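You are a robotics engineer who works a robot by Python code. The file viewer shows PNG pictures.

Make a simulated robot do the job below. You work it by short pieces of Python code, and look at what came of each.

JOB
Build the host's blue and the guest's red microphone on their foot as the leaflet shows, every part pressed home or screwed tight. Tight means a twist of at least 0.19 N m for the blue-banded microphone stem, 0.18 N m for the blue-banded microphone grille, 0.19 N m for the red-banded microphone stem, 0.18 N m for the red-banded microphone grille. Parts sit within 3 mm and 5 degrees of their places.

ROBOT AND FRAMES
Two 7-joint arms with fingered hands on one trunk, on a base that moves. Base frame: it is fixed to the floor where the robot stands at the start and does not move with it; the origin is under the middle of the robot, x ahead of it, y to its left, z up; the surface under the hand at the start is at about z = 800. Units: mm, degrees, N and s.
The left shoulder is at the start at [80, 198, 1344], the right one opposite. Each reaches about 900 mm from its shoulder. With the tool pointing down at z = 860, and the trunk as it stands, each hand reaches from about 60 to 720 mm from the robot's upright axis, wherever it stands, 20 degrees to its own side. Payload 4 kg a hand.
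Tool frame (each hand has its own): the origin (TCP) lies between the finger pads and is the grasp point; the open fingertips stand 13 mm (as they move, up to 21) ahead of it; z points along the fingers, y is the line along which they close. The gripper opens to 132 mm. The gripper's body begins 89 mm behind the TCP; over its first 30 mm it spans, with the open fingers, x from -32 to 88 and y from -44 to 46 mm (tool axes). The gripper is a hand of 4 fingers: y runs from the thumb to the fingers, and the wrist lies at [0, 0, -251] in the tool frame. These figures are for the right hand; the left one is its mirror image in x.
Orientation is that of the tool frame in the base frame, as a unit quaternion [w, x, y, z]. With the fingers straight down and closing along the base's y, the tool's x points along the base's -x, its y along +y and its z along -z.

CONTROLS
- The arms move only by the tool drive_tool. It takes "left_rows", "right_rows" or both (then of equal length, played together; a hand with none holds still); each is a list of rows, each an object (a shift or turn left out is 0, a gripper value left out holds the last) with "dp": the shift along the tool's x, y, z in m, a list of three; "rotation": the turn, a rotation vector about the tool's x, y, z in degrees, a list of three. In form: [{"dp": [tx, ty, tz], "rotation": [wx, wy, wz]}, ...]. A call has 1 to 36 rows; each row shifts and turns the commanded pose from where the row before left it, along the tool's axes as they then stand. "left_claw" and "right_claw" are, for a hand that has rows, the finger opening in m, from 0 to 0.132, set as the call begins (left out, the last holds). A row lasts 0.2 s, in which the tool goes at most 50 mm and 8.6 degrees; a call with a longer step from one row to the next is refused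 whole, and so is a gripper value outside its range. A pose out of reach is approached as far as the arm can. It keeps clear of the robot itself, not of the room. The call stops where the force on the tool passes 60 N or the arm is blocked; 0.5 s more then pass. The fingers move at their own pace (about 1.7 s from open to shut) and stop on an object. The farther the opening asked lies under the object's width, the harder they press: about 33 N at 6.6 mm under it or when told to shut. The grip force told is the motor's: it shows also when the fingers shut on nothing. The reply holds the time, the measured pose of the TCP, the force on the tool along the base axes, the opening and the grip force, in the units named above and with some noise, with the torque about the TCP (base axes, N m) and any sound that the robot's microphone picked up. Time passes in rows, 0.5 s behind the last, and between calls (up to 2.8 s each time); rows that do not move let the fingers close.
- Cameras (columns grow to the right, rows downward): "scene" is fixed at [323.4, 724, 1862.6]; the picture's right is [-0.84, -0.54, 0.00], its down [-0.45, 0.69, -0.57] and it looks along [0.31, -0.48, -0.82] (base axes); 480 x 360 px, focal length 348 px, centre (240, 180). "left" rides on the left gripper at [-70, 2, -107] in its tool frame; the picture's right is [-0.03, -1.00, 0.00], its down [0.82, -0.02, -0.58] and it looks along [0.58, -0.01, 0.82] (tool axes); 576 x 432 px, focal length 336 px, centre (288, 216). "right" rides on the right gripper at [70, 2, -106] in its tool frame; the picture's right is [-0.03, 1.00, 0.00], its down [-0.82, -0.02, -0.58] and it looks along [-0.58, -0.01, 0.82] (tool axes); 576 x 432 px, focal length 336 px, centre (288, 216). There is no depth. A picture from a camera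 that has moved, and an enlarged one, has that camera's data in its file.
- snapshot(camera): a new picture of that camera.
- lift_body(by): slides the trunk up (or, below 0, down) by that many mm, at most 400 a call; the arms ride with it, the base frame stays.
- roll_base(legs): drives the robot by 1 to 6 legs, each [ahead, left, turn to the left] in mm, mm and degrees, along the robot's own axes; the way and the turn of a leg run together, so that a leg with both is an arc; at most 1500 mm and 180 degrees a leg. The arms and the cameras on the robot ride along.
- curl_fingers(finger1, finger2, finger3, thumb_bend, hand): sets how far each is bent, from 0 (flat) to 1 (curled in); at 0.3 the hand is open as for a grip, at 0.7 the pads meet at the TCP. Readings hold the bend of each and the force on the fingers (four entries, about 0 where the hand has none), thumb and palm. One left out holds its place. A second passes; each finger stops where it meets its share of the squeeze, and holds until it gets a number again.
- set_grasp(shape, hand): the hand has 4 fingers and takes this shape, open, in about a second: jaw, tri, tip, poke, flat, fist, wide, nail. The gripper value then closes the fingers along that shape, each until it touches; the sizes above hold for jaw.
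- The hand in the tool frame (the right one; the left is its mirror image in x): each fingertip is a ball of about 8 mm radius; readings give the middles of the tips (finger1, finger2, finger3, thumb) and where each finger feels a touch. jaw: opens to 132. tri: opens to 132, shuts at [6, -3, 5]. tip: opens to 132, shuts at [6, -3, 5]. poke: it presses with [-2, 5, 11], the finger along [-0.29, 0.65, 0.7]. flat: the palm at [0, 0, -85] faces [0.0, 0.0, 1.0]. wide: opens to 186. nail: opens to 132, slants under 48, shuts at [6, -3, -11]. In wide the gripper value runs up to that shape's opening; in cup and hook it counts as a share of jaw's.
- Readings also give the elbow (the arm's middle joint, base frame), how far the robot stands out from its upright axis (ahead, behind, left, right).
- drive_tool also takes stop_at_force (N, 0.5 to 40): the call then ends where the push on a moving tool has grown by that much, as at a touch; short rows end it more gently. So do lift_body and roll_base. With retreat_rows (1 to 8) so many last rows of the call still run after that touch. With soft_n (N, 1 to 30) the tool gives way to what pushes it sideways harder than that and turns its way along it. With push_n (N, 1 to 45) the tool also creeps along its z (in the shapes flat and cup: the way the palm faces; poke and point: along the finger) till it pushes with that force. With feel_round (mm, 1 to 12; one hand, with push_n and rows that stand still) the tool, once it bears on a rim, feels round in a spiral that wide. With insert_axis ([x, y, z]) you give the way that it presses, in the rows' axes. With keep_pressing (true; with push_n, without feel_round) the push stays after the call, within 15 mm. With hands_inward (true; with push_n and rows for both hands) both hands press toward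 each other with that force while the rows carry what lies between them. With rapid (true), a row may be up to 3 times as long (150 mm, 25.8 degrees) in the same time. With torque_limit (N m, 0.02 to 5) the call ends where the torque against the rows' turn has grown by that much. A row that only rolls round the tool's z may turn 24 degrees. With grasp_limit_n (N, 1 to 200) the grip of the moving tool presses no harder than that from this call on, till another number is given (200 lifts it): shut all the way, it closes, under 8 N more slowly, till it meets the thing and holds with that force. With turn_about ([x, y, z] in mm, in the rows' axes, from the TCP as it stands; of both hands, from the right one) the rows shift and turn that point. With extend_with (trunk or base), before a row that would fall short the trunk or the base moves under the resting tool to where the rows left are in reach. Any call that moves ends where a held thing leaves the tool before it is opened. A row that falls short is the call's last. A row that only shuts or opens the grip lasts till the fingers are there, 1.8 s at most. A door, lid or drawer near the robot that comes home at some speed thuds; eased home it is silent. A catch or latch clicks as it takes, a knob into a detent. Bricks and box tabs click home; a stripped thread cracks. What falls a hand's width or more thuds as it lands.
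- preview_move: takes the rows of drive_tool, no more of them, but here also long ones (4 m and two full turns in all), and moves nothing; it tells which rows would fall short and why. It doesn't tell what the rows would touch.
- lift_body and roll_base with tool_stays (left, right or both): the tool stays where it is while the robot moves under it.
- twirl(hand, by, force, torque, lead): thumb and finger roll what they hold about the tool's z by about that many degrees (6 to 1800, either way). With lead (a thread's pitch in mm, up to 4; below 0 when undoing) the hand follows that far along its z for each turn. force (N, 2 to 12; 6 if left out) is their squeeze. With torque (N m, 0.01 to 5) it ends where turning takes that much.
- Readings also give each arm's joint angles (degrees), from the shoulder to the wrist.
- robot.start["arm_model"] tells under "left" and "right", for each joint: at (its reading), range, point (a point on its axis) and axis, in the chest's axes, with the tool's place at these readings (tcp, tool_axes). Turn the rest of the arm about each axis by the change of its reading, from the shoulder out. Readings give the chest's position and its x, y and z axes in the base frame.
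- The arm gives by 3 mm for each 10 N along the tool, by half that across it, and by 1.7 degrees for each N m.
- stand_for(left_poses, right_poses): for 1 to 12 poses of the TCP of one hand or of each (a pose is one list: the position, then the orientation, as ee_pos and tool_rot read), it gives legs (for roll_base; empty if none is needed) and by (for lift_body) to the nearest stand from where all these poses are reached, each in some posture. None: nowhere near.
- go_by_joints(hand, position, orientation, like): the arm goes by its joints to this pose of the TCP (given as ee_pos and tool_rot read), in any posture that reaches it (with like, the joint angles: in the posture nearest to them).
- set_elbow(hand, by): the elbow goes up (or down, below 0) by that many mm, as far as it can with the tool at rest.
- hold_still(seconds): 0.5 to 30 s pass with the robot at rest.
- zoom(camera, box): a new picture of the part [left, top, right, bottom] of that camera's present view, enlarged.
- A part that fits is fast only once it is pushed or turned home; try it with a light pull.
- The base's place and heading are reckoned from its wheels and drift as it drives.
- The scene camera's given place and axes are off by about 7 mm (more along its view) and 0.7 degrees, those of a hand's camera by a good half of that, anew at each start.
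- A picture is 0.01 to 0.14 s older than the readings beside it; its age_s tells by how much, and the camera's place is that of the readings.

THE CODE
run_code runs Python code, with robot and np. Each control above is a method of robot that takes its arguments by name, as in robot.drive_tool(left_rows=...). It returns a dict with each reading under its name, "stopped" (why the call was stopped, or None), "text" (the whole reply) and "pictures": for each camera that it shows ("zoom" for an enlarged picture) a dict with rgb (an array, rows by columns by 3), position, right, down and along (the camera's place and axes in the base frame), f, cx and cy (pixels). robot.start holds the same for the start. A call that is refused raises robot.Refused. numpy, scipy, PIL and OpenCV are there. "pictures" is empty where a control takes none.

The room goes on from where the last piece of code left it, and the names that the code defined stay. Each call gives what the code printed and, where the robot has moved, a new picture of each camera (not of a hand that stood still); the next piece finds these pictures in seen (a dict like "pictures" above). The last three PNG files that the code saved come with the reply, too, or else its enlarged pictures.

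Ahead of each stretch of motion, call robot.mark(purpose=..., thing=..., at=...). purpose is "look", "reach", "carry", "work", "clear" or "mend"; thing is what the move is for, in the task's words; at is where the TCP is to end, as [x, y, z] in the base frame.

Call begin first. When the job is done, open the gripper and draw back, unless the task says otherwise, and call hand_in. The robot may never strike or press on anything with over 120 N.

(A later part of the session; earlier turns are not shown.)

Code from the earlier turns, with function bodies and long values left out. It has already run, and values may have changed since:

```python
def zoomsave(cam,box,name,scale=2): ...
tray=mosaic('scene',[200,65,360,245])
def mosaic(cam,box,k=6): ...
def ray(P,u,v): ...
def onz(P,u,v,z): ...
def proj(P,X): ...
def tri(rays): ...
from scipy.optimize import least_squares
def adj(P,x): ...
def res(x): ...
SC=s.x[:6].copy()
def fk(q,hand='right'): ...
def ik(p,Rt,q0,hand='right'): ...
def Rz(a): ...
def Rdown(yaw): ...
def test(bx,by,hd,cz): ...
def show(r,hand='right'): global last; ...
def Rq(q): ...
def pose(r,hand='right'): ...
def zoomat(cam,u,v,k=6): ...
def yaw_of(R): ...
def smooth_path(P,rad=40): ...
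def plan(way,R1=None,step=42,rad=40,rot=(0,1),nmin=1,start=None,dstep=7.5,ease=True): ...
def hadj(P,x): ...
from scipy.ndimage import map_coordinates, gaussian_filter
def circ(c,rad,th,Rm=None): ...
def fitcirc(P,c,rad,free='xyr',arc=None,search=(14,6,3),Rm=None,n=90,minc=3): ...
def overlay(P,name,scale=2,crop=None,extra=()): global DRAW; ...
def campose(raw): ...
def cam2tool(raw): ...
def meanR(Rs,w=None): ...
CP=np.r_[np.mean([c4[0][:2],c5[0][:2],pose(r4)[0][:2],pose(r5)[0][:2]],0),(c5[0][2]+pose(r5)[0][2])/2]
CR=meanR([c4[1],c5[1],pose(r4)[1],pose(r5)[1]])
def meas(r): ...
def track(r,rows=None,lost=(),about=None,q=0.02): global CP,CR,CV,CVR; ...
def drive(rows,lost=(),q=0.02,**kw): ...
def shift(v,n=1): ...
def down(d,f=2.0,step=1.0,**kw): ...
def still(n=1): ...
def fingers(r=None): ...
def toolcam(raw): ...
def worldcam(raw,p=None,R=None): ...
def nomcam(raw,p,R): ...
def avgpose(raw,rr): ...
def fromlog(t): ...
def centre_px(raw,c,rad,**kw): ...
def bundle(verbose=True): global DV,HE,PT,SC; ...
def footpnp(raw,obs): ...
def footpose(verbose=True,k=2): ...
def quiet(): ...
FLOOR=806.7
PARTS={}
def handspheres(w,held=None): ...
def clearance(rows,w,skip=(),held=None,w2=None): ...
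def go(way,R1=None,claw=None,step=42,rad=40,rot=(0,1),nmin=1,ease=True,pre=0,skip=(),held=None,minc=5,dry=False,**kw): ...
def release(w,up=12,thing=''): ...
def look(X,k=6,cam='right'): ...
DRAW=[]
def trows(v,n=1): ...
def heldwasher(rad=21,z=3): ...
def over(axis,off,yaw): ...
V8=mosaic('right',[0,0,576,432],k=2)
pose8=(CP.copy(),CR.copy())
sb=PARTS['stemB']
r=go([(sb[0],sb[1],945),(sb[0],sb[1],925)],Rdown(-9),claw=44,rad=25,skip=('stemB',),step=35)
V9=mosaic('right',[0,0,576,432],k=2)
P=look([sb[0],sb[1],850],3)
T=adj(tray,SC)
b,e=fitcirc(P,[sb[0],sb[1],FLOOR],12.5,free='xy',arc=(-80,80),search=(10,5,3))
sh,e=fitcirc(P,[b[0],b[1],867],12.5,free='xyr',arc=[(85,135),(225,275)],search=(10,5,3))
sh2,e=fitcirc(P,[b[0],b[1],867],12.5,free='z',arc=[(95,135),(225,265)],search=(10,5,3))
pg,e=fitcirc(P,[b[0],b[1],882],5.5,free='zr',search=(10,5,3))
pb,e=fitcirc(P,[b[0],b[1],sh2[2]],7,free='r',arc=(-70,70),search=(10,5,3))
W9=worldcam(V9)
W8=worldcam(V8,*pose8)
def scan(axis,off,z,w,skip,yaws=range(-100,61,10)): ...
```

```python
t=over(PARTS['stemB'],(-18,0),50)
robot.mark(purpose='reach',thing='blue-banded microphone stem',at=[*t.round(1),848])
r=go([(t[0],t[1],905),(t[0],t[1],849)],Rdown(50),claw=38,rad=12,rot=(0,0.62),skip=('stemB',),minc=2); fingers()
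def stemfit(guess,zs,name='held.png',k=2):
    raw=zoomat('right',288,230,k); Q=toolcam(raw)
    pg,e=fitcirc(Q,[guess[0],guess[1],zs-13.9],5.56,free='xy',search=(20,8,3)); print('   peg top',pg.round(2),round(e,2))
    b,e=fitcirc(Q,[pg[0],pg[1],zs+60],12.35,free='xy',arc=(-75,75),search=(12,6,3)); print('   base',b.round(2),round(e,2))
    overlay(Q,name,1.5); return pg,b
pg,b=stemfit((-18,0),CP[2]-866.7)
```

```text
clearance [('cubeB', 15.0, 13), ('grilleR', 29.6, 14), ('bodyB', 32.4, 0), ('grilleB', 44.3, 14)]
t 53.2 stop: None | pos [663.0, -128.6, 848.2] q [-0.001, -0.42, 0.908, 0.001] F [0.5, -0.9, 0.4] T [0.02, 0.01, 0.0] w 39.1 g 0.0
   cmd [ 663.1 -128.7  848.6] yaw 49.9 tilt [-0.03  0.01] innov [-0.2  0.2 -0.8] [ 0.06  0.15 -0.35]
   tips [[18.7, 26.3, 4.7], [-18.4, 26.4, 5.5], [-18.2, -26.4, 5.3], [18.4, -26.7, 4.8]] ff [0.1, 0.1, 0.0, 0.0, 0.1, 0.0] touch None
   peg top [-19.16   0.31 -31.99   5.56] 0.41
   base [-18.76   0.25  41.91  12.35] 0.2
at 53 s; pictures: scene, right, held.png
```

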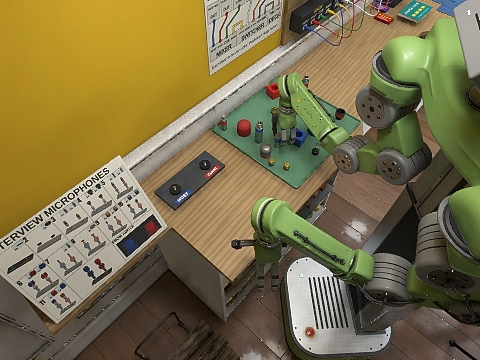

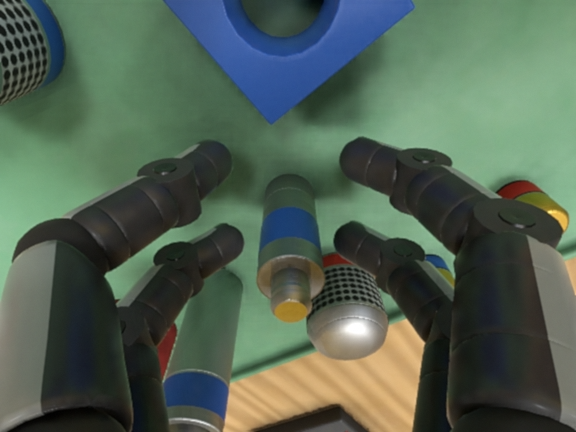

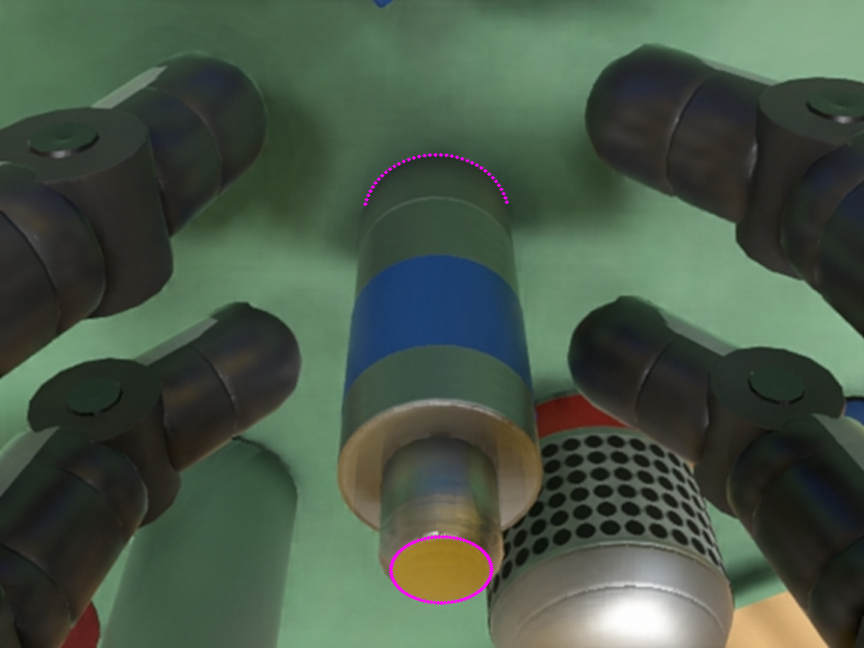

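```python
r=drive(trows([-0.6,0.2,0])+still(4),right_claw=0.0,grasp_limit_n=24); fingers(); print(r['right_bend'])
pg,b=stemfit((-18.2,0),CP[2]-866.7)
```

```text
t 59.1 stop: None | pos [663.2, -128.1, 848.5] q [-0.001, -0.424, 0.906, 0.0] F [-1.2, 0.1, -0.8] T [-0.05, 0.05, 0.0] w 5.7 g 23.8
   cmd [ 663.3 -128.1  848.6] yaw 50.0 tilt [-0.05 -0.  ] innov [-0.2  0.  -0.1] [-0.06  0.07  0.24]
   tips [[18.1, 5.1, 3.5], [-18.8, 17.7, 3.7], [-18.6, -18.2, 5.5], [19.5, -3.9, 4.0]] ff [0.0, 20.6, 20.5, 0.0, 0.0, 0.1] touch [None, [-17.4, 12.0, 3.5], [-16.7, -12.5, 4.6], None]
[0.71, 0.65, 0.65, 0.71]
   peg top [-18.81  -0.29 -32.03   5.56] 0.18
   base [-22.51  -2.25  41.87  12.35] 0.77
at 59 s; pictures: scene, right, held.png
```

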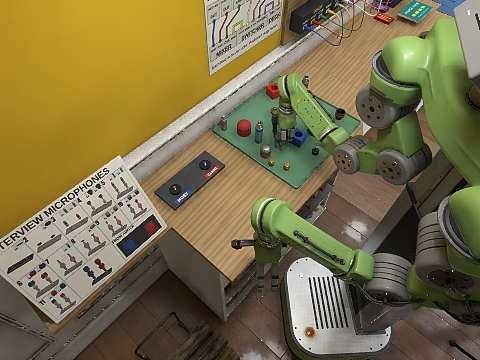

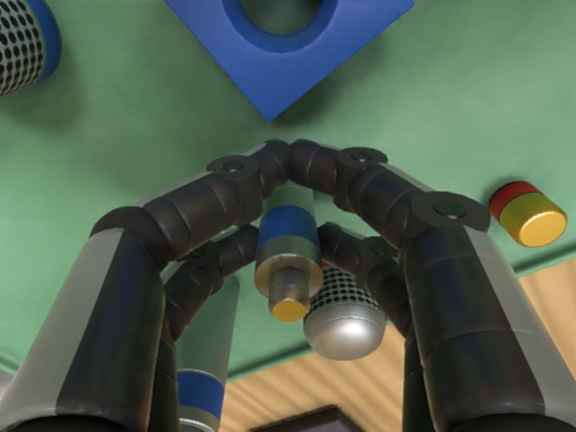

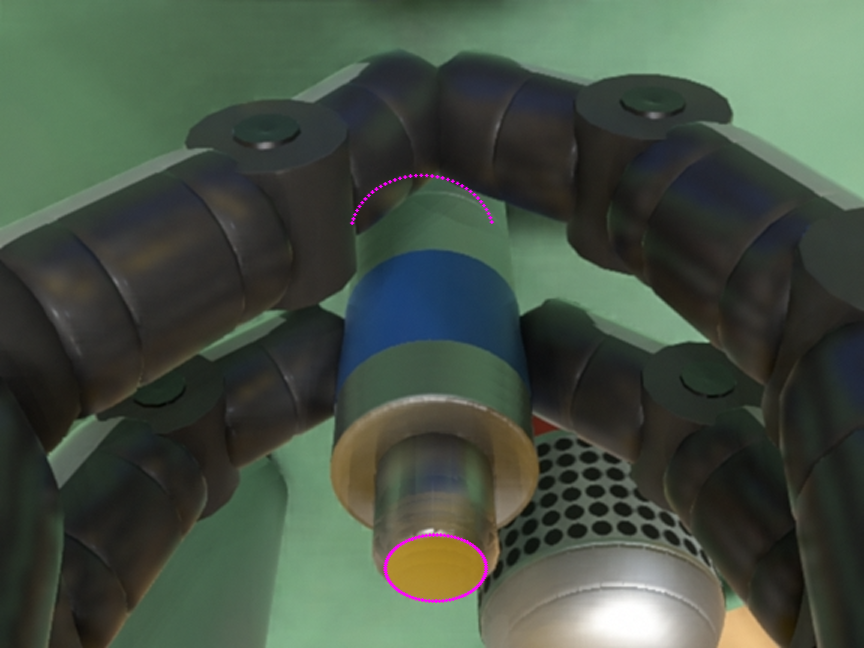

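```python
# band levels from the earlier free view
for z in (833,853,819):
    a,e=fitcirc(P,[674.83,-115.02,z],12.4,free='z',arc=(-60,60),search=(14,6,3)); print('level',round(a[2]-FLOOR,2),e)
def fitaxis(Q,circs,x0,prior=None,search=(12,6,3),free=(0,1,3,4)):
    """circs: (height along axis from the reference point, radius, arcs); tool or world frame; x=[x,y,z,tx,ty]; up=unit vector"""
    img=gaussian_filter(Q['rgb'].astype(float),(1,1,0)); x=np.array(x0[:5],float); sg=x0[5]; free=list(free)
    d=Q['position']-x[:3]; a0=np.arctan2(d[1],d[0]); TH=[];RR=[];HH=[]
    for h,rr,arcs in circs:
        for (b0,b1) in arcs:
            th=a0+np.radians(np.linspace(b0,b1,max(5,int((b1-b0)/5)))); TH+=list(th);RR+=[rr]*len(th);HH+=[h]*len(th)
    TH,RR,HH=map(np.array,(TH,RR,HH))
    def pts_(x,dth=0):
        ax=np.array([np.radians(x[3]),np.radians(x[4]),sg]); ax/=np.linalg.norm(ax)
        e1=np.array([1.,0,0])-ax[0]*ax; e1/=np.linalg.norm(e1); e2=np.cross(ax,e1)*sg
        return proj(Q,x[:3]+HH[:,None]*ax+RR[:,None]*(np.cos(TH+dth)[:,None]*e1+np.sin(TH+dth)[:,None]*e2))
    for S in search:
        uv=pts_(x); t=pts_(x,.01)-uv; nn=np.stack([t[:,1],-t[:,0]],1); nn/=np.linalg.norm(nn,axis=1)[:,None]
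        s_=np.arange(-S,S+.01,.25); G=uv[:,None]+s_[None,:,None]*nn[:,None]
        prof=np.stack([map_coordinates(img[...,k],[G[...,1]-.5,G[...,0]-.5],order=1,mode='nearest') for k in range(3)],-1)
        g=np.linalg.norm(np.gradient(prof,axis=1),axis=2); j=(g*np.exp(-.5*(s_/(S*.9))**2)).argmax(1); E=G[np.arange(len(TH)),j]
        def f(v):
            y=x.copy();y[free]=v; out=((pts_(y)-E)*nn).sum(1)
            return out if prior is None else np.r_[out,(y-x0[:5])/prior]
        s=least_squares(f,x[free],loss='cauchy'); x[free]=s.x
    DRAW.append((Q,pts_(x))); return x,float(np.median(np.abs(s.fun)))
del PARTS['stemB']
t=over(PT['sH'],(-18.4,-0.2),80)
robot.mark(purpose='carry',thing='blue-banded microphone stem',at=[*t.round(1),878])
r=go([(CP[0],CP[1],945),(t[0],t[1],945),(t[0],t[1],892)],Rdown(80),rad=55,rot=(.2,.85),skip=('H',),minc=3); fingers()
print(r['right_joint angles'],r.get("right joints allow a turn about the tool's z of"))
V10=mosaic('right',[144,72,432,360],k=4); Q=toolcam(V10); W=worldcam(V10)
overlay(W,'a.png',1,extra=[proj(W,circ([*PT['sH'][:2],816.5],21,np.linspace(0,6.28,40))),proj(W,circ(PT['sH'],4,np.linspace(0,6.28,12)))])
P=look(PT['sH']+[0,0,30],6,'scene'); overlay(P,'b.png',2)
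```

```text
level 29.03 0.03056840410399131
level 49.17 0.2474034602694523
level 12.54 0.2226035225593682
   clearance [('cubeB', 10.3, 0), ('grilleR', 27.9, 0), ('bodyB', 33.1, 3), ('grilleB', 52.1, 0)]
t 62.7 stop: None | pos [869.4, 259.7, 891.9] q [-0.001, -0.642, 0.766, -0.001] F [-0.4, 0.2, -0.5] T [-0.01, -0.02, -0.01] w 5.6 g 23.8
   cmd [869.8 259.6 891.9] yaw 80.0 tilt [-0.   -0.04] innov [-1.1  0.2 -0.1] [-0.16  0.01 -0.07]
   tips [[18.1, 5.1, 3.5], [-18.2, 16.5, 3.9], [-18.1, -17.0, 3.9], [19.5, -3.9, 4.0]] ff [0.0, 20.6, 20.3, 0.0, 0.0, 0.1] touch [None, [-17.6, 12.1, 4.0], [-16.3, -13.8, 3.7], None]
[7.5, 36.6, 31.4, 32.3, 136.2, 124.5, -5.5] [180.0, -170.0]
at 63 s; pictures: scene, right, a.png, b.png
```

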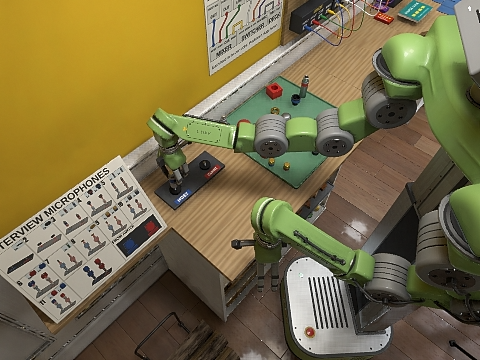

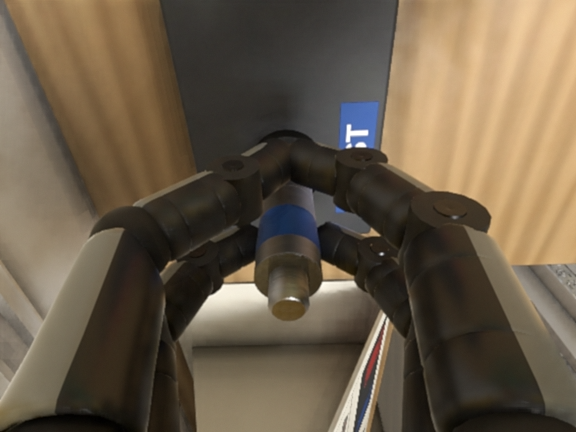

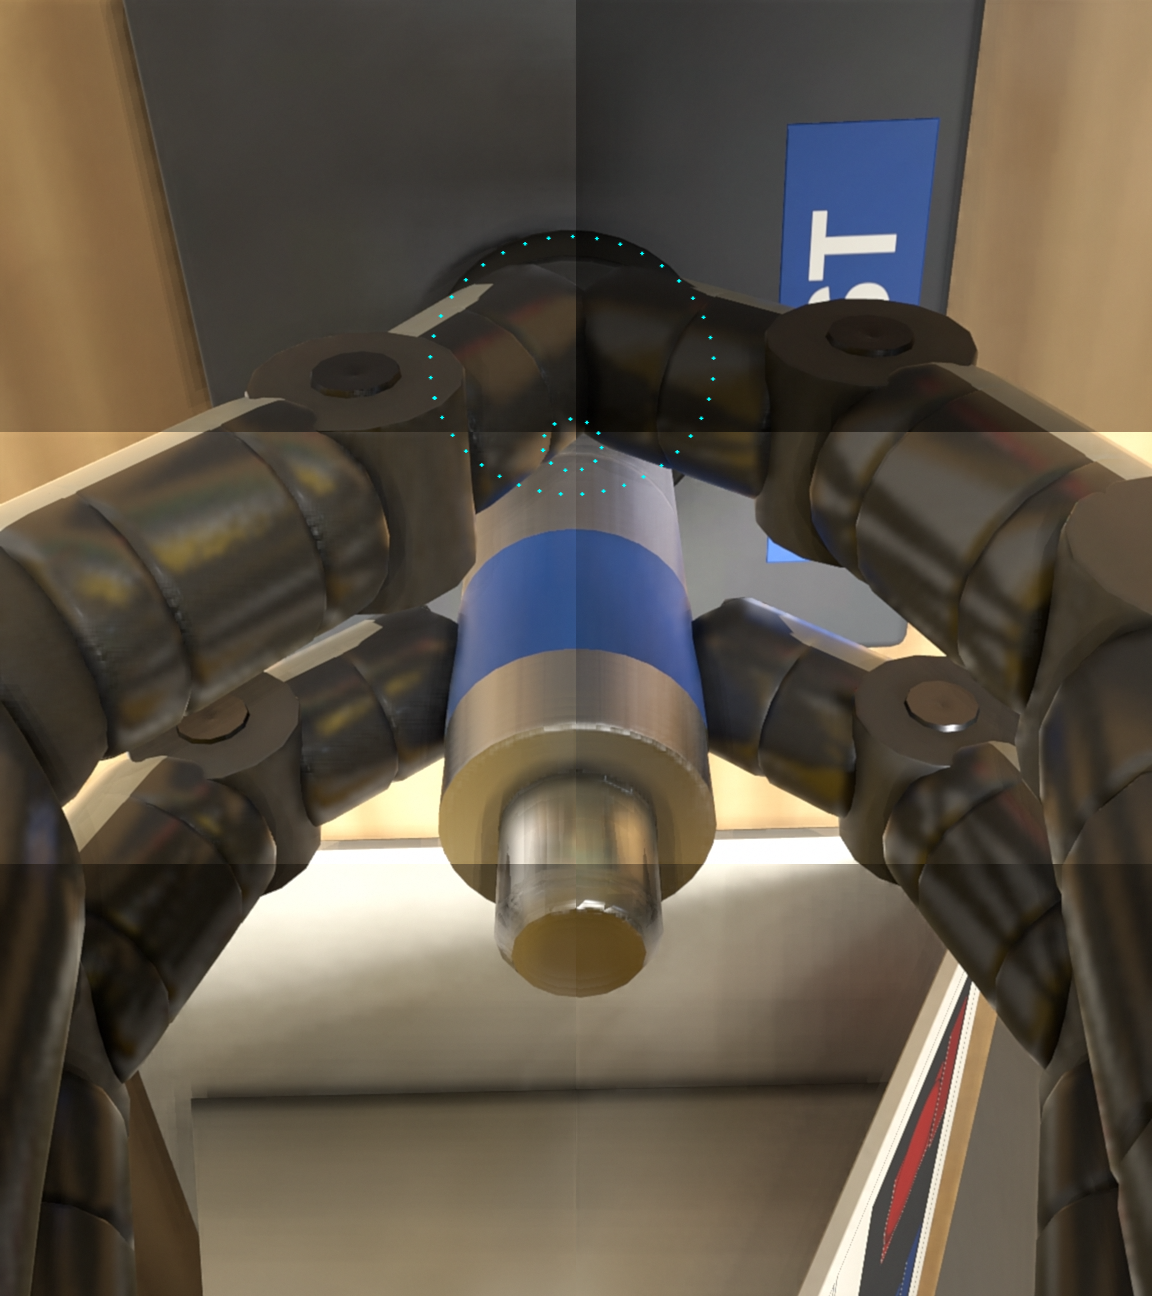

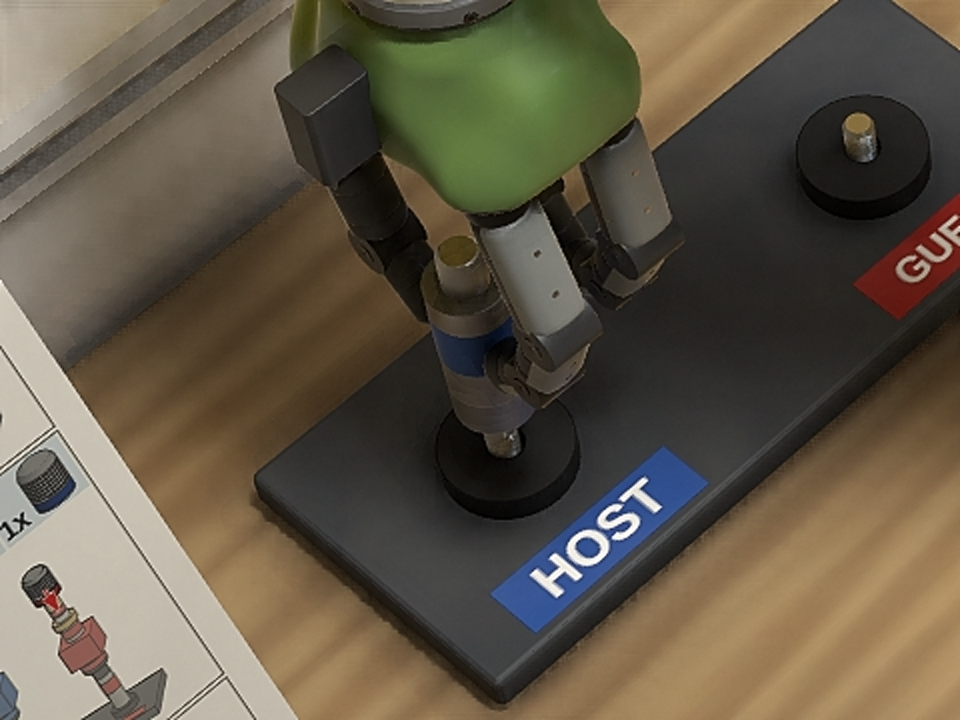

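```python
STEM=[(29.0,12.4,[(-60,60)]),(49.2,12.4,[(-70,70)]),(59.7,12.4,[(85,130),(230,275)]),(73.9,5.56,[(-180,180)])]
raw=zoomat('right',288,250,3); Q=toolcam(raw)
x,e=fitaxis(Q,STEM,[-18.5,-0.3,41.9,0,0,-1]); print('stem bottom in tool',x.round(2),e)
overlay(Q,'a.png',1.5)
p,R=footpose()
bot=p+R@x[:3]; ax=R@np.array([np.radians(x[3]),np.radians(x[4]),-1]); print('bottom',bot.round(2),'tilt',np.degrees(ax[:2]).round(2),'stud',PT['sH'].round(2))
xs,e=fitaxis(P,[(0,12.4,[(-80,-5)]),(29,12.4,[(-70,0)]),(49.2,12.4,[(-70,20)]),(73.9,5.56,[(-180,20)])],[*bot,0,0,1],search=(5,3,2),free=(0,1)); print('scene',xs.round(2),e)
overlay(P,'b.png',3,crop=(160,90,340,280),extra=[proj(P,circ([*PT['sH'][:2],826.5],5,np.linspace(0,6.28,16))),proj(P,np.array([PT[k] for k in('H1','H2','H3')]))])
```

```text
stem bottom in tool [-17.42  -0.75  41.9   -0.67   0.21] 0.3012478566031067
   vision tool [869.61 261.01 889.62] rot [-0. -0. -0.] minus cmd [-0.15  1.36 -2.31] n 32 res 0.27
bottom [873.38 278.   847.71] tilt [-0.09  0.74] stud [873.93 277.62 838.22]
scene [875.21 275.65 847.71   0.     0.  ] 0.3623640286336797
at 63 s; pictures: a.png, b.png
```

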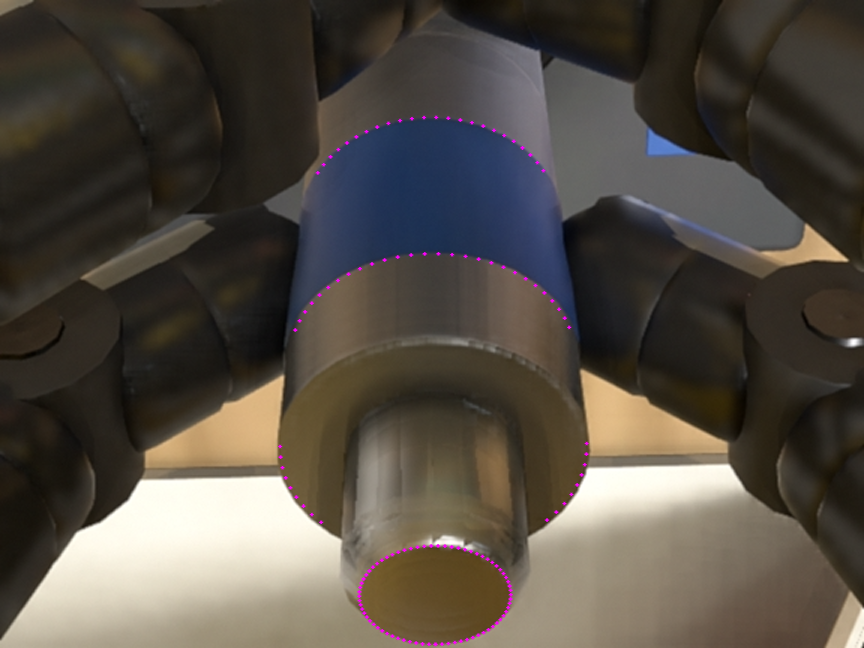

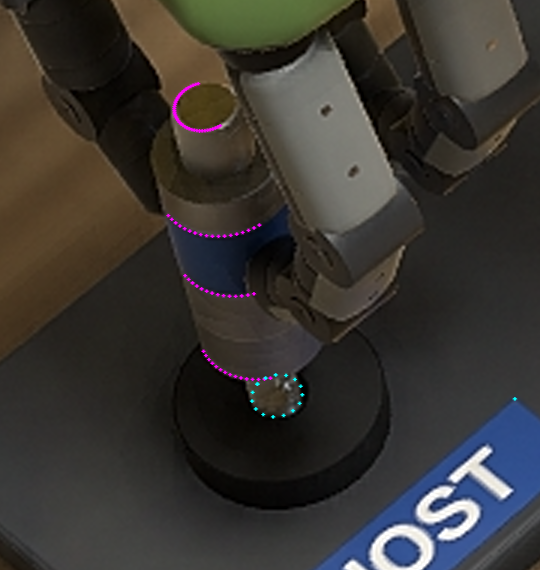

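```python
z0=CP[2]
rows=shift([0,0.4,-4])+shift([0,0,-5],2)+shift([0,0,-14],10)
r=drive(rows,lost='z',stop_at_force=3); fingers(); print('sank',z0-CP[2],'bottom z',CP[2]-41.9)
raw=zoomat('right',288,250,3); Q=toolcam(raw)
x,e=fitaxis(Q,STEM,[-17.5,-0.7,41.9,0,0,-1]); print('stem bottom in tool',x.round(2),e)
P=look(PT['sH']+[0,0,30],6,'scene'); overlay(P,'b.png',3,crop=(140,90,360,290))
```

```text
t 65.9 stop: stopped in row 13 (right hand): the force on the tool changed by as much as was asked; the commanded pose now lies on the row's line, as far along as the tool got | pos [870.6, 260.8, 873.6] q [0.001, -0.642, 0.766, -0.001] F [-0.6, 0.6, -0.4] T [0.03, 0.03, 0.01] w 5.7 g 24.5
   cmd [870.1 260.4 873.6] yaw 80.0 tilt [ 0.03 -0.03] innov [0.8 0.8 4.7] [ 0.02 -0.16 -0.05]
   tips [[18.1, 5.1, 3.5], [-18.2, 16.5, 3.9], [-18.1, -17.0, 3.9], [19.5, -3.9, 4.0]] ff [0.1, 22.3, 21.0, 0.0, 0.1, 0.1] touch [None, [-18.0, 12.2, 4.0], [-17.8, -13.0, 4.3], None]
sank 18.354953700440092 bottom z 831.6767747685022
stem bottom in tool [-17.28  -0.41  41.9   -0.98  -0.11] 0.47670103821472065
at 66 s; pictures: scene, right, b.png
```

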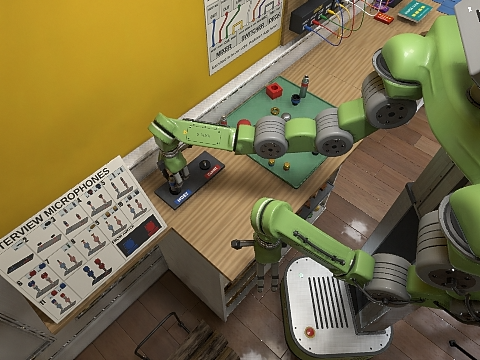

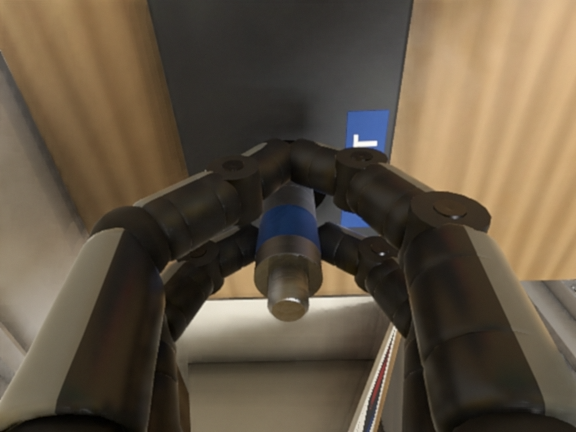

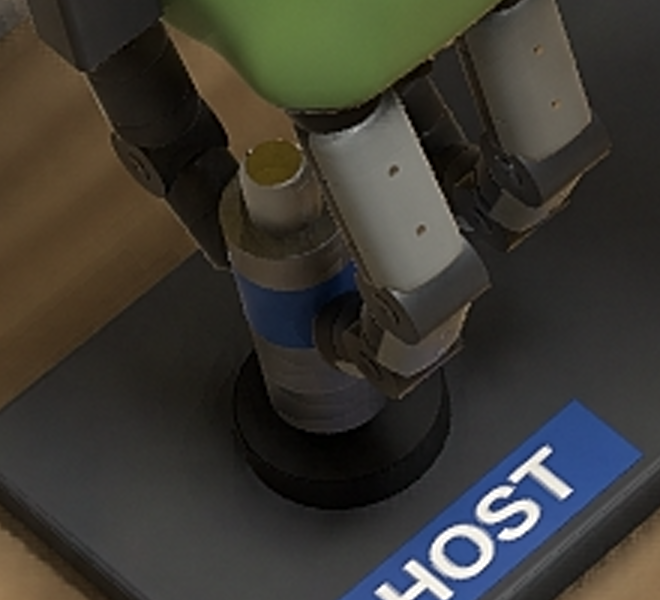

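```python
AX=np.array([-17.7,-0.4,0])
def axial(r,ax=None):
    ax=AX if ax is None else ax
    p,R=pose(r); F=np.array(r['right_ft_force']); Tq=np.array(r['right_wrist_torque'])
    return Tq[2]-np.cross(R@ax/1000,F)[2]
def turnrows(deg,step):
    n=int(np.ceil(abs(deg)/step)); w=np.ones(n)
    if n>=5: n+=1; w=np.ones(n); w[0]=w[-1]=0.5
    return [{'rotation':[0,0,float(deg*x/w.sum())]} for x in w]
robot.mark(purpose='work',thing='blue-banded microphone stem',at=[*over(PT['sH'],AX,-88).round(1),872])
try:
    r=drive(turnrows(168,16),lost='z',turn_about=AX.tolist(),push_n=6,torque_limit=0.18)
except robot.Refused as ex:
    print('refused',ex); r=drive(turnrows(168,8.4),lost='z',turn_about=AX.tolist(),push_n=6,torque_limit=0.18)
fingers(); print('axial',axial(r), r['right_joint angles']); print([x for x in r['text'].split('\n') if not x.startswith(('left','right_'))])
raw=zoomat('right',288,250,3); Q=toolcam(raw)
x,e=fitaxis(Q,STEM,[-17.5,-0.7,41.9,0,0,-1]); print('stem bottom in tool',x.round(2),e)
P=look(PT['sH']+[0,0,30],6,'scene'); overlay(P,'b.png',3,crop=(140,90,360,290))
```

```text
refused row 2 steps farther than a row can; nothing moved
t 70.5 stop: None | pos [874.5, 293.9, 872.2] q [0.002, 0.694, 0.72, 0.0] F [0.1, -5.8, 6.5] T [-0.16, 0.03, -0.01] w 5.8 g 24.3
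   cmd [873.7 295.2 870.3] yaw -88.0 tilt [ 0.06 -0.06] innov [ 1.1 -0.7 -3.3] [-0.13 -0.13  0.13]
   tips [[18.1, 5.1, 3.5], [-18.2, 16.5, 3.9], [-18.1, -17.0, 3.9], [19.5, -3.9, 4.0]] ff [0.0, 23.4, 24.6, 0.1, 0.0, 0.0] touch [None, [-17.8, 11.3, 3.8], [-17.0, -13.2, 4.0], None]
axial -0.010315058917643297 [4.8, 51.6, 3.8, 42.0, 138.7, 120.1, 167.7]
['t: 70.5', "right joints allow a turn about the tool's z of: [0.0, -350.0]", 'trunk travel left (down, up): [-700.0, 140.0]', 'robot x, y, heading: [184.0, 96.8, 35.7]', 'stands out: [740.0, 275.0, 314.0, 309.0]', 'chest position: [179.9, 103.5, 1290.5]', 'chest axes: [[0.814, 0.5809, -0.001], [-0.5809, 0.814, 0.0008], [0.0013, -0.0001, 1.0]]']
stem bottom in tool [-1.745e+01 -1.010e+00  4.190e+01 -1.620e+00  2.000e-02] 0.5379131096820158
at 70 s; pictures: scene, right, b.png
```

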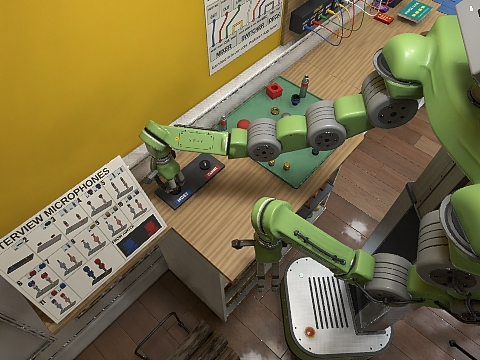

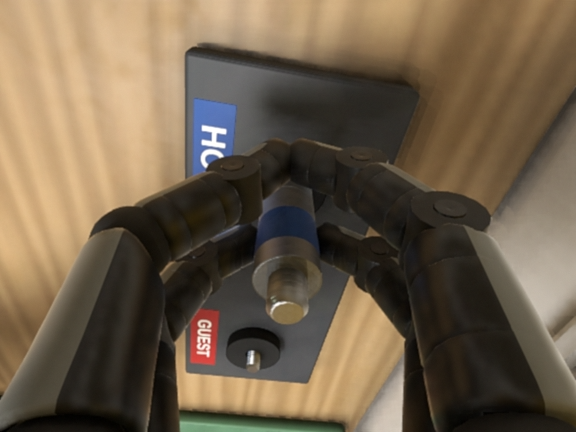

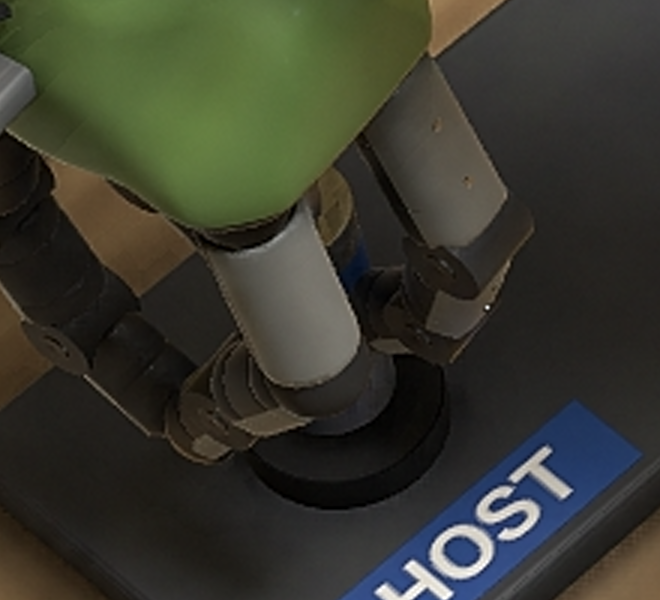

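```python
def gap(axis,z0,rad=12.4,arcs=[(-75,10)],save=None):
    P=look([axis[0],axis[1],z0+20],6,'scene')
    a,e=fitcirc(P,[axis[0],axis[1],z0],rad,free='z',arc=arcs,search=(4,2,2))
    if save: overlay(P,save,3,crop=(140,90,360,290))
    return a[2]
print('bottom z now',gap(PT['sH'],830.5,arcs=[(-30,40)]))
AX=np.array([-17.4,-0.4,0])
def rewind(deg,w,axis,lift=0,step=20):
    "open, turn back about the axis"
    global CP
    r=drive(shift([0,0,lift]),right_claw=w/1000)
    rows=turnrows(-deg,step); yaw1=yaw_of(CR)+deg
    d=np.r_[over(axis,AX,yaw_of(CR))-CP[:2],0]
    return drive(rows+still(1),turn_about=AX.tolist(),rapid=True,q=0.3)
r=rewind(322,36,PT['sH'],lift=1.5); print(r['right_joint angles'])
raw=zoomat('right',288,230,2); Q=toolcam(raw)
STEMF=STEM+[(0,12.35,[(-60,60)])]
x,e=fitaxis(Q,STEMF,[-17.5,-0.4,CP[2]-830.5,0,0,-1],free=(0,1,2),search=(16,8,3)); print('stem bottom in tool',x.round(2),e)
overlay(Q,'a.png',1.5)
print('bottom z now',gap(PT['sH'],830.5,arcs=[(-30,40)],save='b.png'))
```

```text
bottom z now 831.4268789576515
t 71.1 stop: None | pos [873.7, 295.6, 869.6] q [0.003, 0.694, 0.72, -0.002] F [-0.7, 0.0, -0.4] T [-0.02, -0.01, -0.03] w 24.2 g 0.0
   cmd [873.7 295.3 870.7] yaw -88.0 tilt [ 0.07 -0.14] innov [-0.   0.4 -2.2] [-0.34 -0.02  0.1 ]
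t 75.2 stop: None | pos [884.3, 291.9, 868.9] q [0.0, 0.89, 0.456, 0.003] F [-0.1, 0.2, 0.8] T [-0.02, 0.01, 0.0] w 37.7 g 0.1
   cmd [884.4 291.8 869.7] yaw -125.9 tilt [ 0.12 -0.07] innov [-0.2  0.1 -1.8] [ 0.29 -0.24  0.23]
[5.5, 49.5, 25.2, 13.6, 146.2, 106.4, -147.9]
stem bottom in tool [-2.032e+01  4.000e-02  4.002e+01  0.000e+00  0.000e+00] 0.6014904759129767
bottom z now 828.7393666524259
at 75 s; pictures: scene, right, a.png, b.png
```

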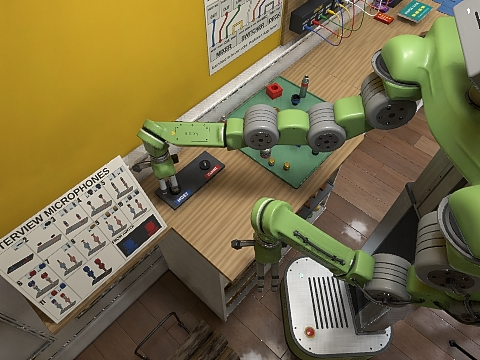

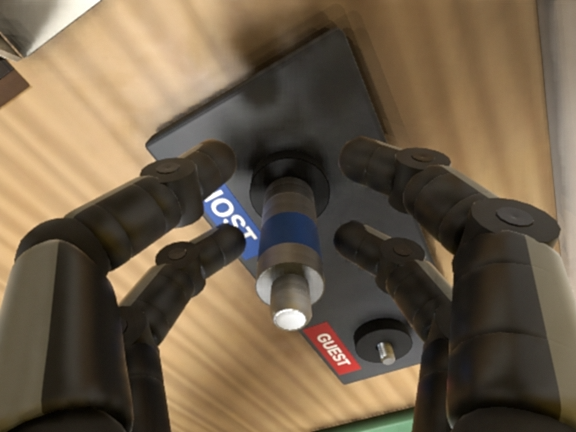

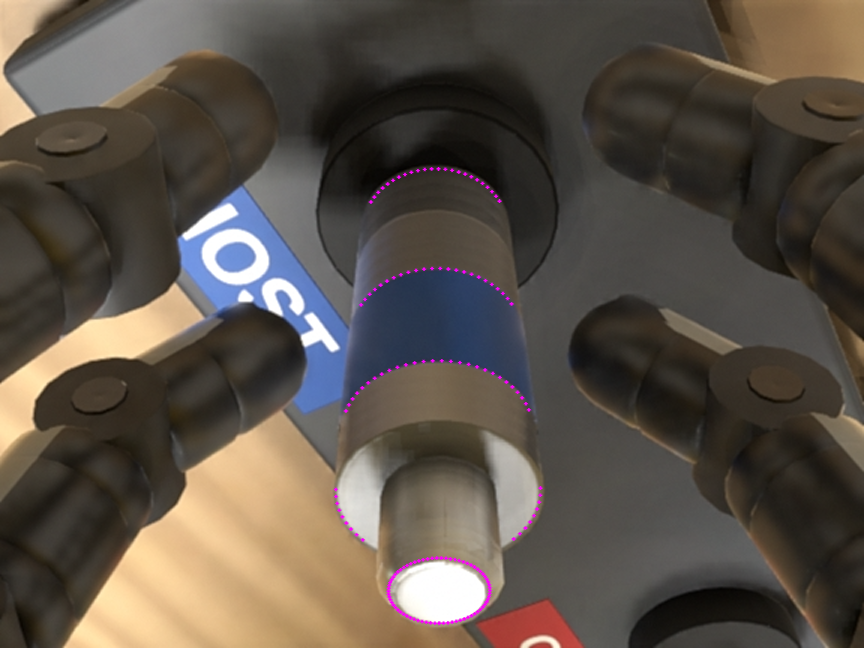

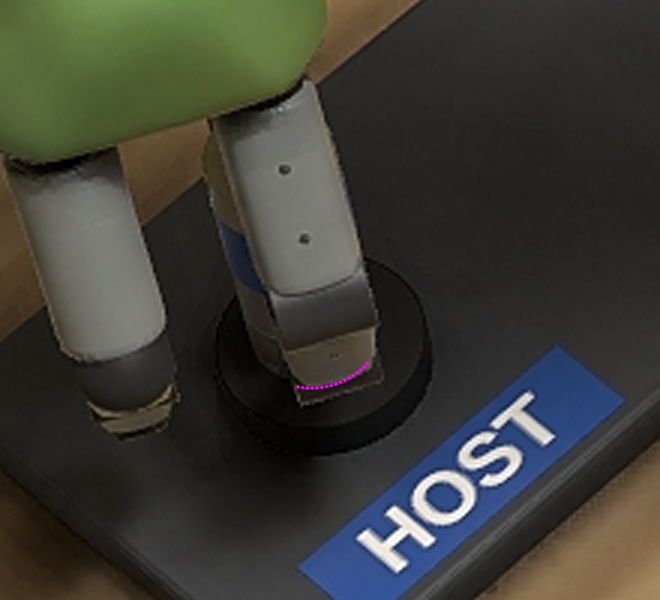

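```python
def footscene(verbose=True):
    "shift of the foot seen by the scene camera (labels)"
    raw=mosaic('scene',[150,140,230,260]); Q=adj(raw,SC)
    I=raw['rgb'].astype(float); ch=gaussian_filter((I.max(2)-I.min(2))/(I.mean(2)+20),0.8)
    X=[];Tn=[]
    for L in 'GH':
        c=[PT[L+str(i)] for i in(1,2,3,4)]; m=np.mean(c,0)
        for i in range(4):
            a,b=c[i],c[(i+1)%4]; d=(b-a)/np.linalg.norm(b-a); nrm=np.cross(d,[0,0,1]); nrm*=np.sign(nrm@(m-a))
            for t in np.linspace(.1,.9,14): X.append(a+(b-a)*t);Tn.append(nrm)
    X=np.array(X);Tn=np.array(Tn); x=np.zeros(3); C=(PT['sG']+PT['sH'])/2
    def mv(x,X): return (X-C)@Rz(x[2]).T+C+[x[0],x[1],0]
    pr=lambda x,X: proj(Q,mv(x,X))
    for S in (14,7,3):
        uv=pr(x,X); t=pr(x,X+np.cross(Tn,[0,0,1]))-uv; nn=np.stack([t[:,1],-t[:,0]],1); nn/=np.linalg.norm(nn,axis=1)[:,None]
        nn*=np.sign((nn*(pr(x,X+Tn)-uv)).sum(1))[:,None]
        s_=np.arange(-S,S+.01,.25); G=uv[:,None]+s_[None,:,None]*nn[:,None]
        g=np.gradient(map_coordinates(ch,[G[...,1]-.5,G[...,0]-.5],order=1,mode='nearest'),axis=1)*4
        j=g.argmax(1); E=G[np.arange(len(X)),j]; ok=g.max(1)>0.1
        s=least_squares(lambda x:((pr(x,X)-E)*nn).sum(1)[ok],x,loss='soft_l1'); x=s.x
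    if verbose: print('   foot shift',x.round(2),'n',ok.sum(),'res',np.median(np.abs(s.fun)).round(2),'H',mv(x,PT['sH']).round(1),'G',mv(x,PT['sG']).round(1))
    return x,mv
footscene()
def stem_now(zb):
    raw=zoomat('right',288,230,2); Q=toolcam(raw)
    x,e=fitaxis(Q,STEMF,[-18.5,-0.2,CP[2]-zb,-.5,0,-1],search=(16,8,3)); overlay(Q,'held.png',1)
    g=x[:2]+np.radians(x[3:5])*(x[2]-4); print('   stem',x.round(2),round(e,2),'at grip',g.round(2)); return g
g=stem_now(830.6)
def stroke(deg,g,limit,push=6,force=24,dz=0):
    r=drive(trows([g[0]+18.1,g[1]+0.3,dz]),right_claw=0.0,grasp_limit_n=force)
    if r['right_grasp_force']<force*0.6: r=drive(still(1))
    fingers()
    r=drive(turnrows(deg,8.4)[:36] if deg<=294 else [{'rotation':[0,0,min(8.5,deg/36)]}]*36,lost='z',turn_about=AX.tolist(),push_n=push,torque_limit=limit,q=0.3)
    fingers(); print('   axial',round(axial(r),3),'j7',r['right_joint angles'][6]); return r
AX=np.array([-17.8,-0.3,0])
r=stroke(306,g,0.18)
print('bottom z now',gap(PT['sH'],829.5,arcs=[(-30,40)],save='b.png'))
```

```text
foot shift [-0.    0.09  0.01] n 112 res 0.72 H [873.9 277.7 838.2] G [850.7 129.3 838.3]
   stem [-19.16   0.13  39.15  -0.49  -0.22] 0.63 at grip [-19.46  -0.  ]
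t 75.9 stop: None | pos [884.5, 292.2, 872.1] q [0.0, 0.891, 0.454, 0.004] F [-0.3, -1.1, -0.2] T [0.0, 0.0, -0.03] w 25.2 g 0.0
   cmd [884.1 291.1 870.6] yaw -125.9 tilt [ 0.19 -0.01] innov [0.7 1.7 2.4] [ 0.28 -0.29 -0.08]
t 76.7 stop: None | pos [884.4, 292.3, 872.0] q [0.0, 0.891, 0.454, 0.003] F [0.4, -0.4, -0.2] T [-0.03, -0.05, -0.01] w 6.7 g 5.6
   cmd [884.2 291.4 871. ] yaw -126.0 tilt [0.21 0.03] innov [0.3 1.2 1.4] [ 0.16 -0.12 -0.06]
   tips [[17.7, 6.6, 5.4], [-17.9, 19.7, 5.7], [-18.3, -19.9, 4.5], [18.7, -8.0, 5.4]] ff [0.1, 0.1, 0.0, 0.0, 0.0, 0.0] touch None
t 84.4 stop: None | pos [866.8, 294.5, 865.5] q [0.004, 0.587, 0.81, 0.001] F [2.9, 0.6, 3.4] T [-0.06, -0.05, 0.06] w 3.8 g 23.9
   cmd [867.4 294.3 864.5] yaw -71.9 tilt [ 0.27 -0.02] innov [-1.9  0.2 -6.5] [-0.21 -0.22  0.09]
   tips [[18.5, 5.4, 5.0], [-18.5, 17.1, 3.5], [-18.6, -17.5, 3.1], [18.6, -3.8, 5.3]] ff [0.0, 24.0, 21.6, 0.0, 0.0, 0.1] touch [None, [-19.3, 12.8, 3.7], [-18.5, -12.0, 3.2], None]
   axial 0.008 j7 150.4
bottom z now 825.032435704823
at 84 s; pictures: scene, right, held.png, b.png
```

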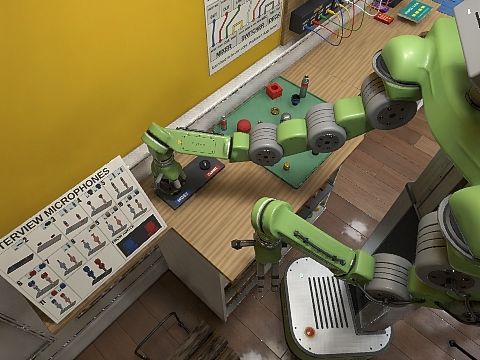

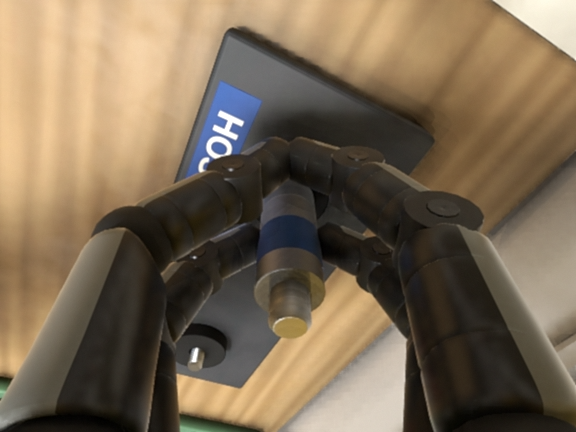

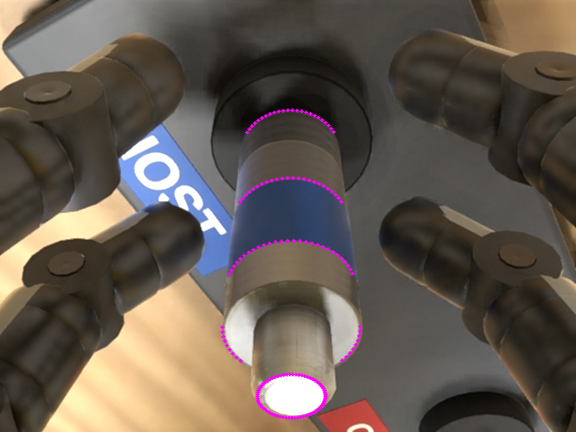

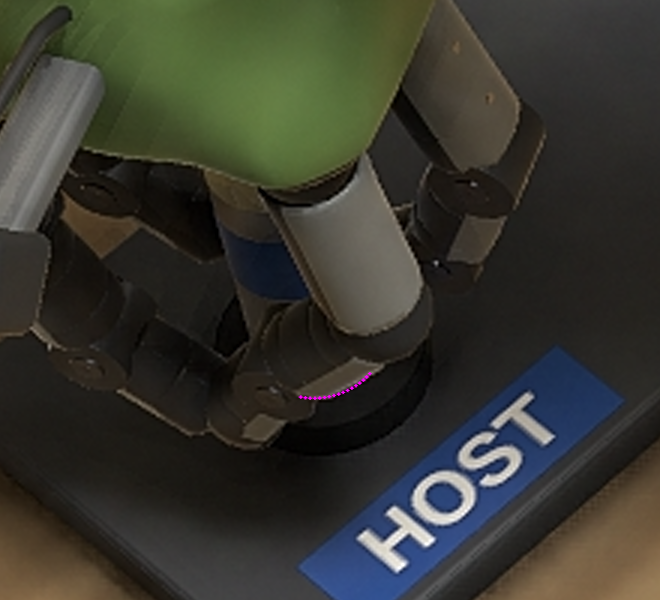

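```python
def bandz(axis,zb,arcs=[(-75,-15)],save='b.png',levels=(29.0,49.2),rad=12.4):
    P=look([axis[0],axis[1],zb+30],6,'scene'); out=[]
    for h in levels:
        a,e=fitcirc(P,[axis[0],axis[1],zb+h],rad,free='z',arc=arcs,search=(4,2,2)); out.append(round(a[2]-h,2))
    if save: overlay(P,save,3,crop=(140,70,360,290))
    return out
print('bottom z',bandz(PT['sH'],829.5))
def rewind(deg,w,lift=0,step=20):
    r=drive(shift([0,0,lift])+still(1),right_claw=w/1000)
    return drive(turnrows(-deg,step)+still(1),turn_about=AX.tolist(),rapid=True,q=0.3)
r=rewind(306,36,lift=5); print(r['right_joint angles'])
g=stem_now(829.3)
```

```text
bottom z [np.float64(830.38), np.float64(830.47)]
t 85.3 stop: None | pos [868.5, 292.7, 867.2] q [0.002, 0.586, 0.81, 0.002] F [-0.6, -0.5, -0.1] T [0.02, 0.0, 0.02] w 36.1 g 0.0
   cmd [867.7 293.8 868.3] yaw -71.9 tilt [ 0.28 -0.  ] innov [ 1.1 -1.6 -2.3] [ 0.07 -0.05  0.16]
t 89.2 stop: None | pos [885.2, 291.5, 868.0] q [0.002, 0.891, 0.453, 0.002] F [0.4, -0.5, 0.0] T [-0.02, 0.0, -0.01] w 36.4 g 0.0
   cmd [884.4 291.2 868.2] yaw -125.9 tilt [ 0.28 -0.02] innov [ 1.5  0.5 -0.4] [-0.1  -0.03 -0.21]
[5.5, 49.6, 23.4, 15.9, 145.4, 107.4, -148.2]
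   stem [-1.85e+01 -5.00e-01  3.89e+01 -1.59e+00 -2.00e-02] 0.49 at grip [-19.46  -0.51]
at 89 s; pictures: scene, right, b.png, held.png
```

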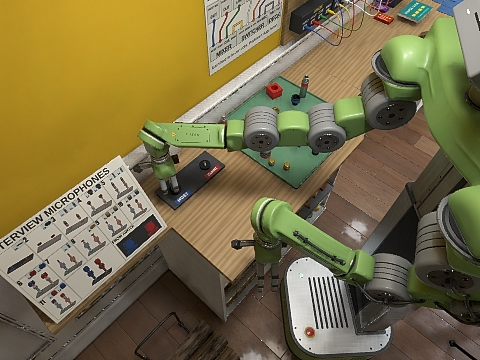

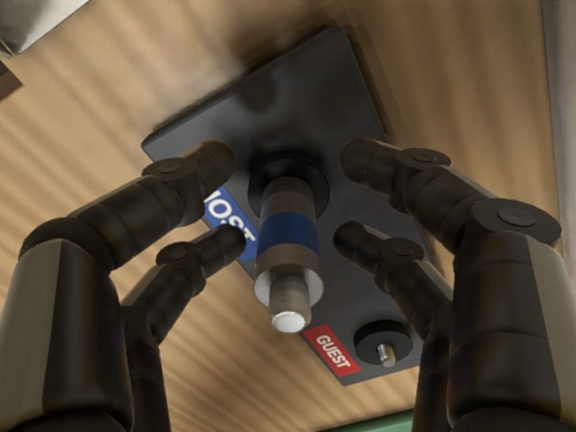

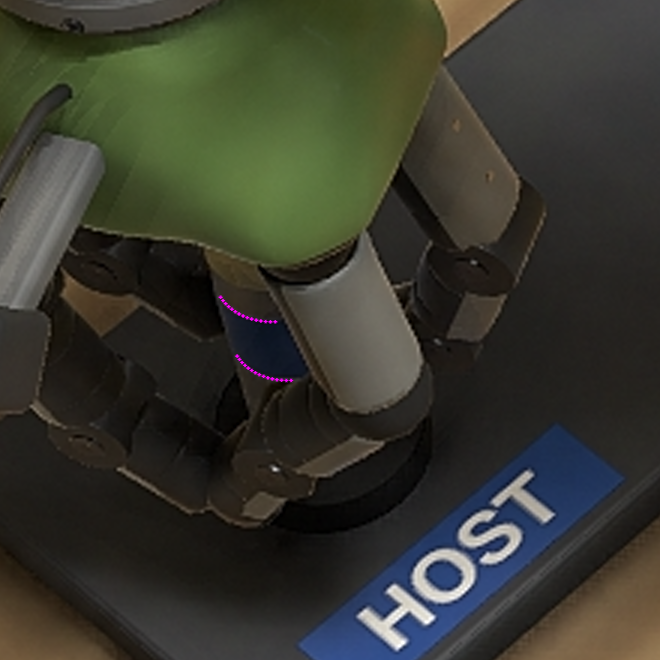

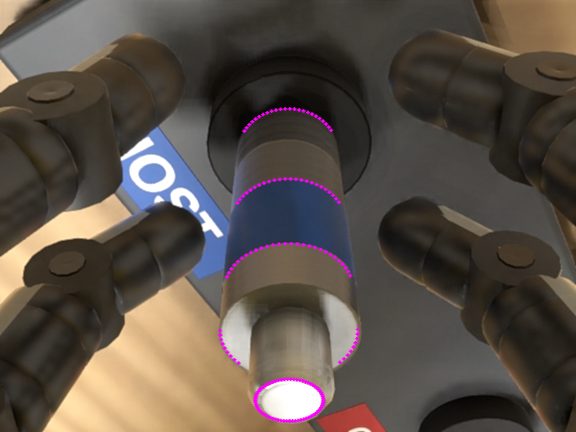

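```python
def stroke(deg,g,limit,push=4,force=15,dz=0,step=8.5):
    r=drive(trows([g[0]+18.3,g[1]+0.3,dz])+still(1),right_claw=0.0,grasp_limit_n=force)
    for i in range(3):
        if r['right_finger forces'][1]<force*0.5: r=drive(still(1))
    n=int(np.ceil(deg/step))
    r=drive([{'rotation':[0,0,deg/n]}]*n,lost='z',turn_about=AX.tolist(),push_n=push,torque_limit=limit,q=0.3)
    fingers(); print('   axial',round(axial(r),3),'j7',r['right_joint angles'][6]); return r
def drive(rows,lost=(),q=0.02,**kw):
    r=robot.drive_tool(right_rows=rows,**kw); show(r)
    if r['stopped'] and (not lost or any('rotation' in x and np.abs(x['rotation']).max()>0.01 for x in rows)): lost='xyzr'
    track(r,rows,lost,kw.get('turn_about'),q)
    for x in r['text'].split('\n'):
        if any(w in x.lower() for w in('sound','click','crack','thud','heard','sank','felt','short')) and x not in (r['stopped'] or ''): print('   !!',x)
    return r
r=stroke(306,g,0.15)
print('bottom z',bandz(PT['sH'],829))
```

```text
t 90.1 stop: None | pos [884.4, 290.7, 868.6] q [0.002, 0.892, 0.452, 0.002] F [0.5, -1.1, -0.1] T [0.0, 0.0, 0.04] w 17.9 g 0.0
   cmd [883.8 290.5 868.3] yaw -126.0 tilt [ 0.29 -0.04] innov [0.8 0.3 0.4] [-0.08 -0.02 -0.31]
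t 90.9 stop: None | pos [884.0, 290.5, 868.4] q [0.002, 0.892, 0.452, 0.002] F [-0.3, -0.2, 0.8] T [-0.03, 0.02, -0.01] w 3.4 g 6.8
   cmd [883.9 290.5 868.4] yaw -126.1 tilt [ 0.29 -0.06] innov [ 0.2 -0.   0.1] [-0.06 -0.02 -0.24]
t 91.6 stop: None | pos [882.8, 290.0, 867.8] q [0.002, 0.892, 0.452, 0.002] F [-0.2, -1.4, -1.1] T [0.01, -0.03, 0.05] w 3.5 g 15.4
   cmd [883.6 290.4 868.2] yaw -126.1 tilt [ 0.3  -0.07] innov [-1.1 -0.5 -0.6] [-0.04 -0.01 -0.19]
t 99.3 stop: None | pos [868.0, 293.1, 864.2] q [0.005, 0.589, 0.808, 0.001] F [2.5, -2.8, 4.4] T [-0.07, -0.04, 0.08] w 4.1 g 14.8
   cmd [867.7 293.4 862.9] yaw -72.1 tilt [ 0.35 -0.11] innov [-0.1  0.3 -5.3] [-0.18 -0.23 -0.07]
   tips [[18.1, 6.0, 4.5], [-18.1, 16.3, 3.6], [-17.4, -16.7, 3.6], [18.6, -3.9, 5.7]] ff [0.1, 15.2, 13.6, 0.0, 0.0, 0.1] touch [None, [-17.9, 12.6, 4.5], [-17.0, -11.8, 4.1], None]
   axial 0.052 j7 150.5
bottom z [np.float64(829.63), np.float64(829.15)]
at 99 s; pictures: scene, right, b.png
```

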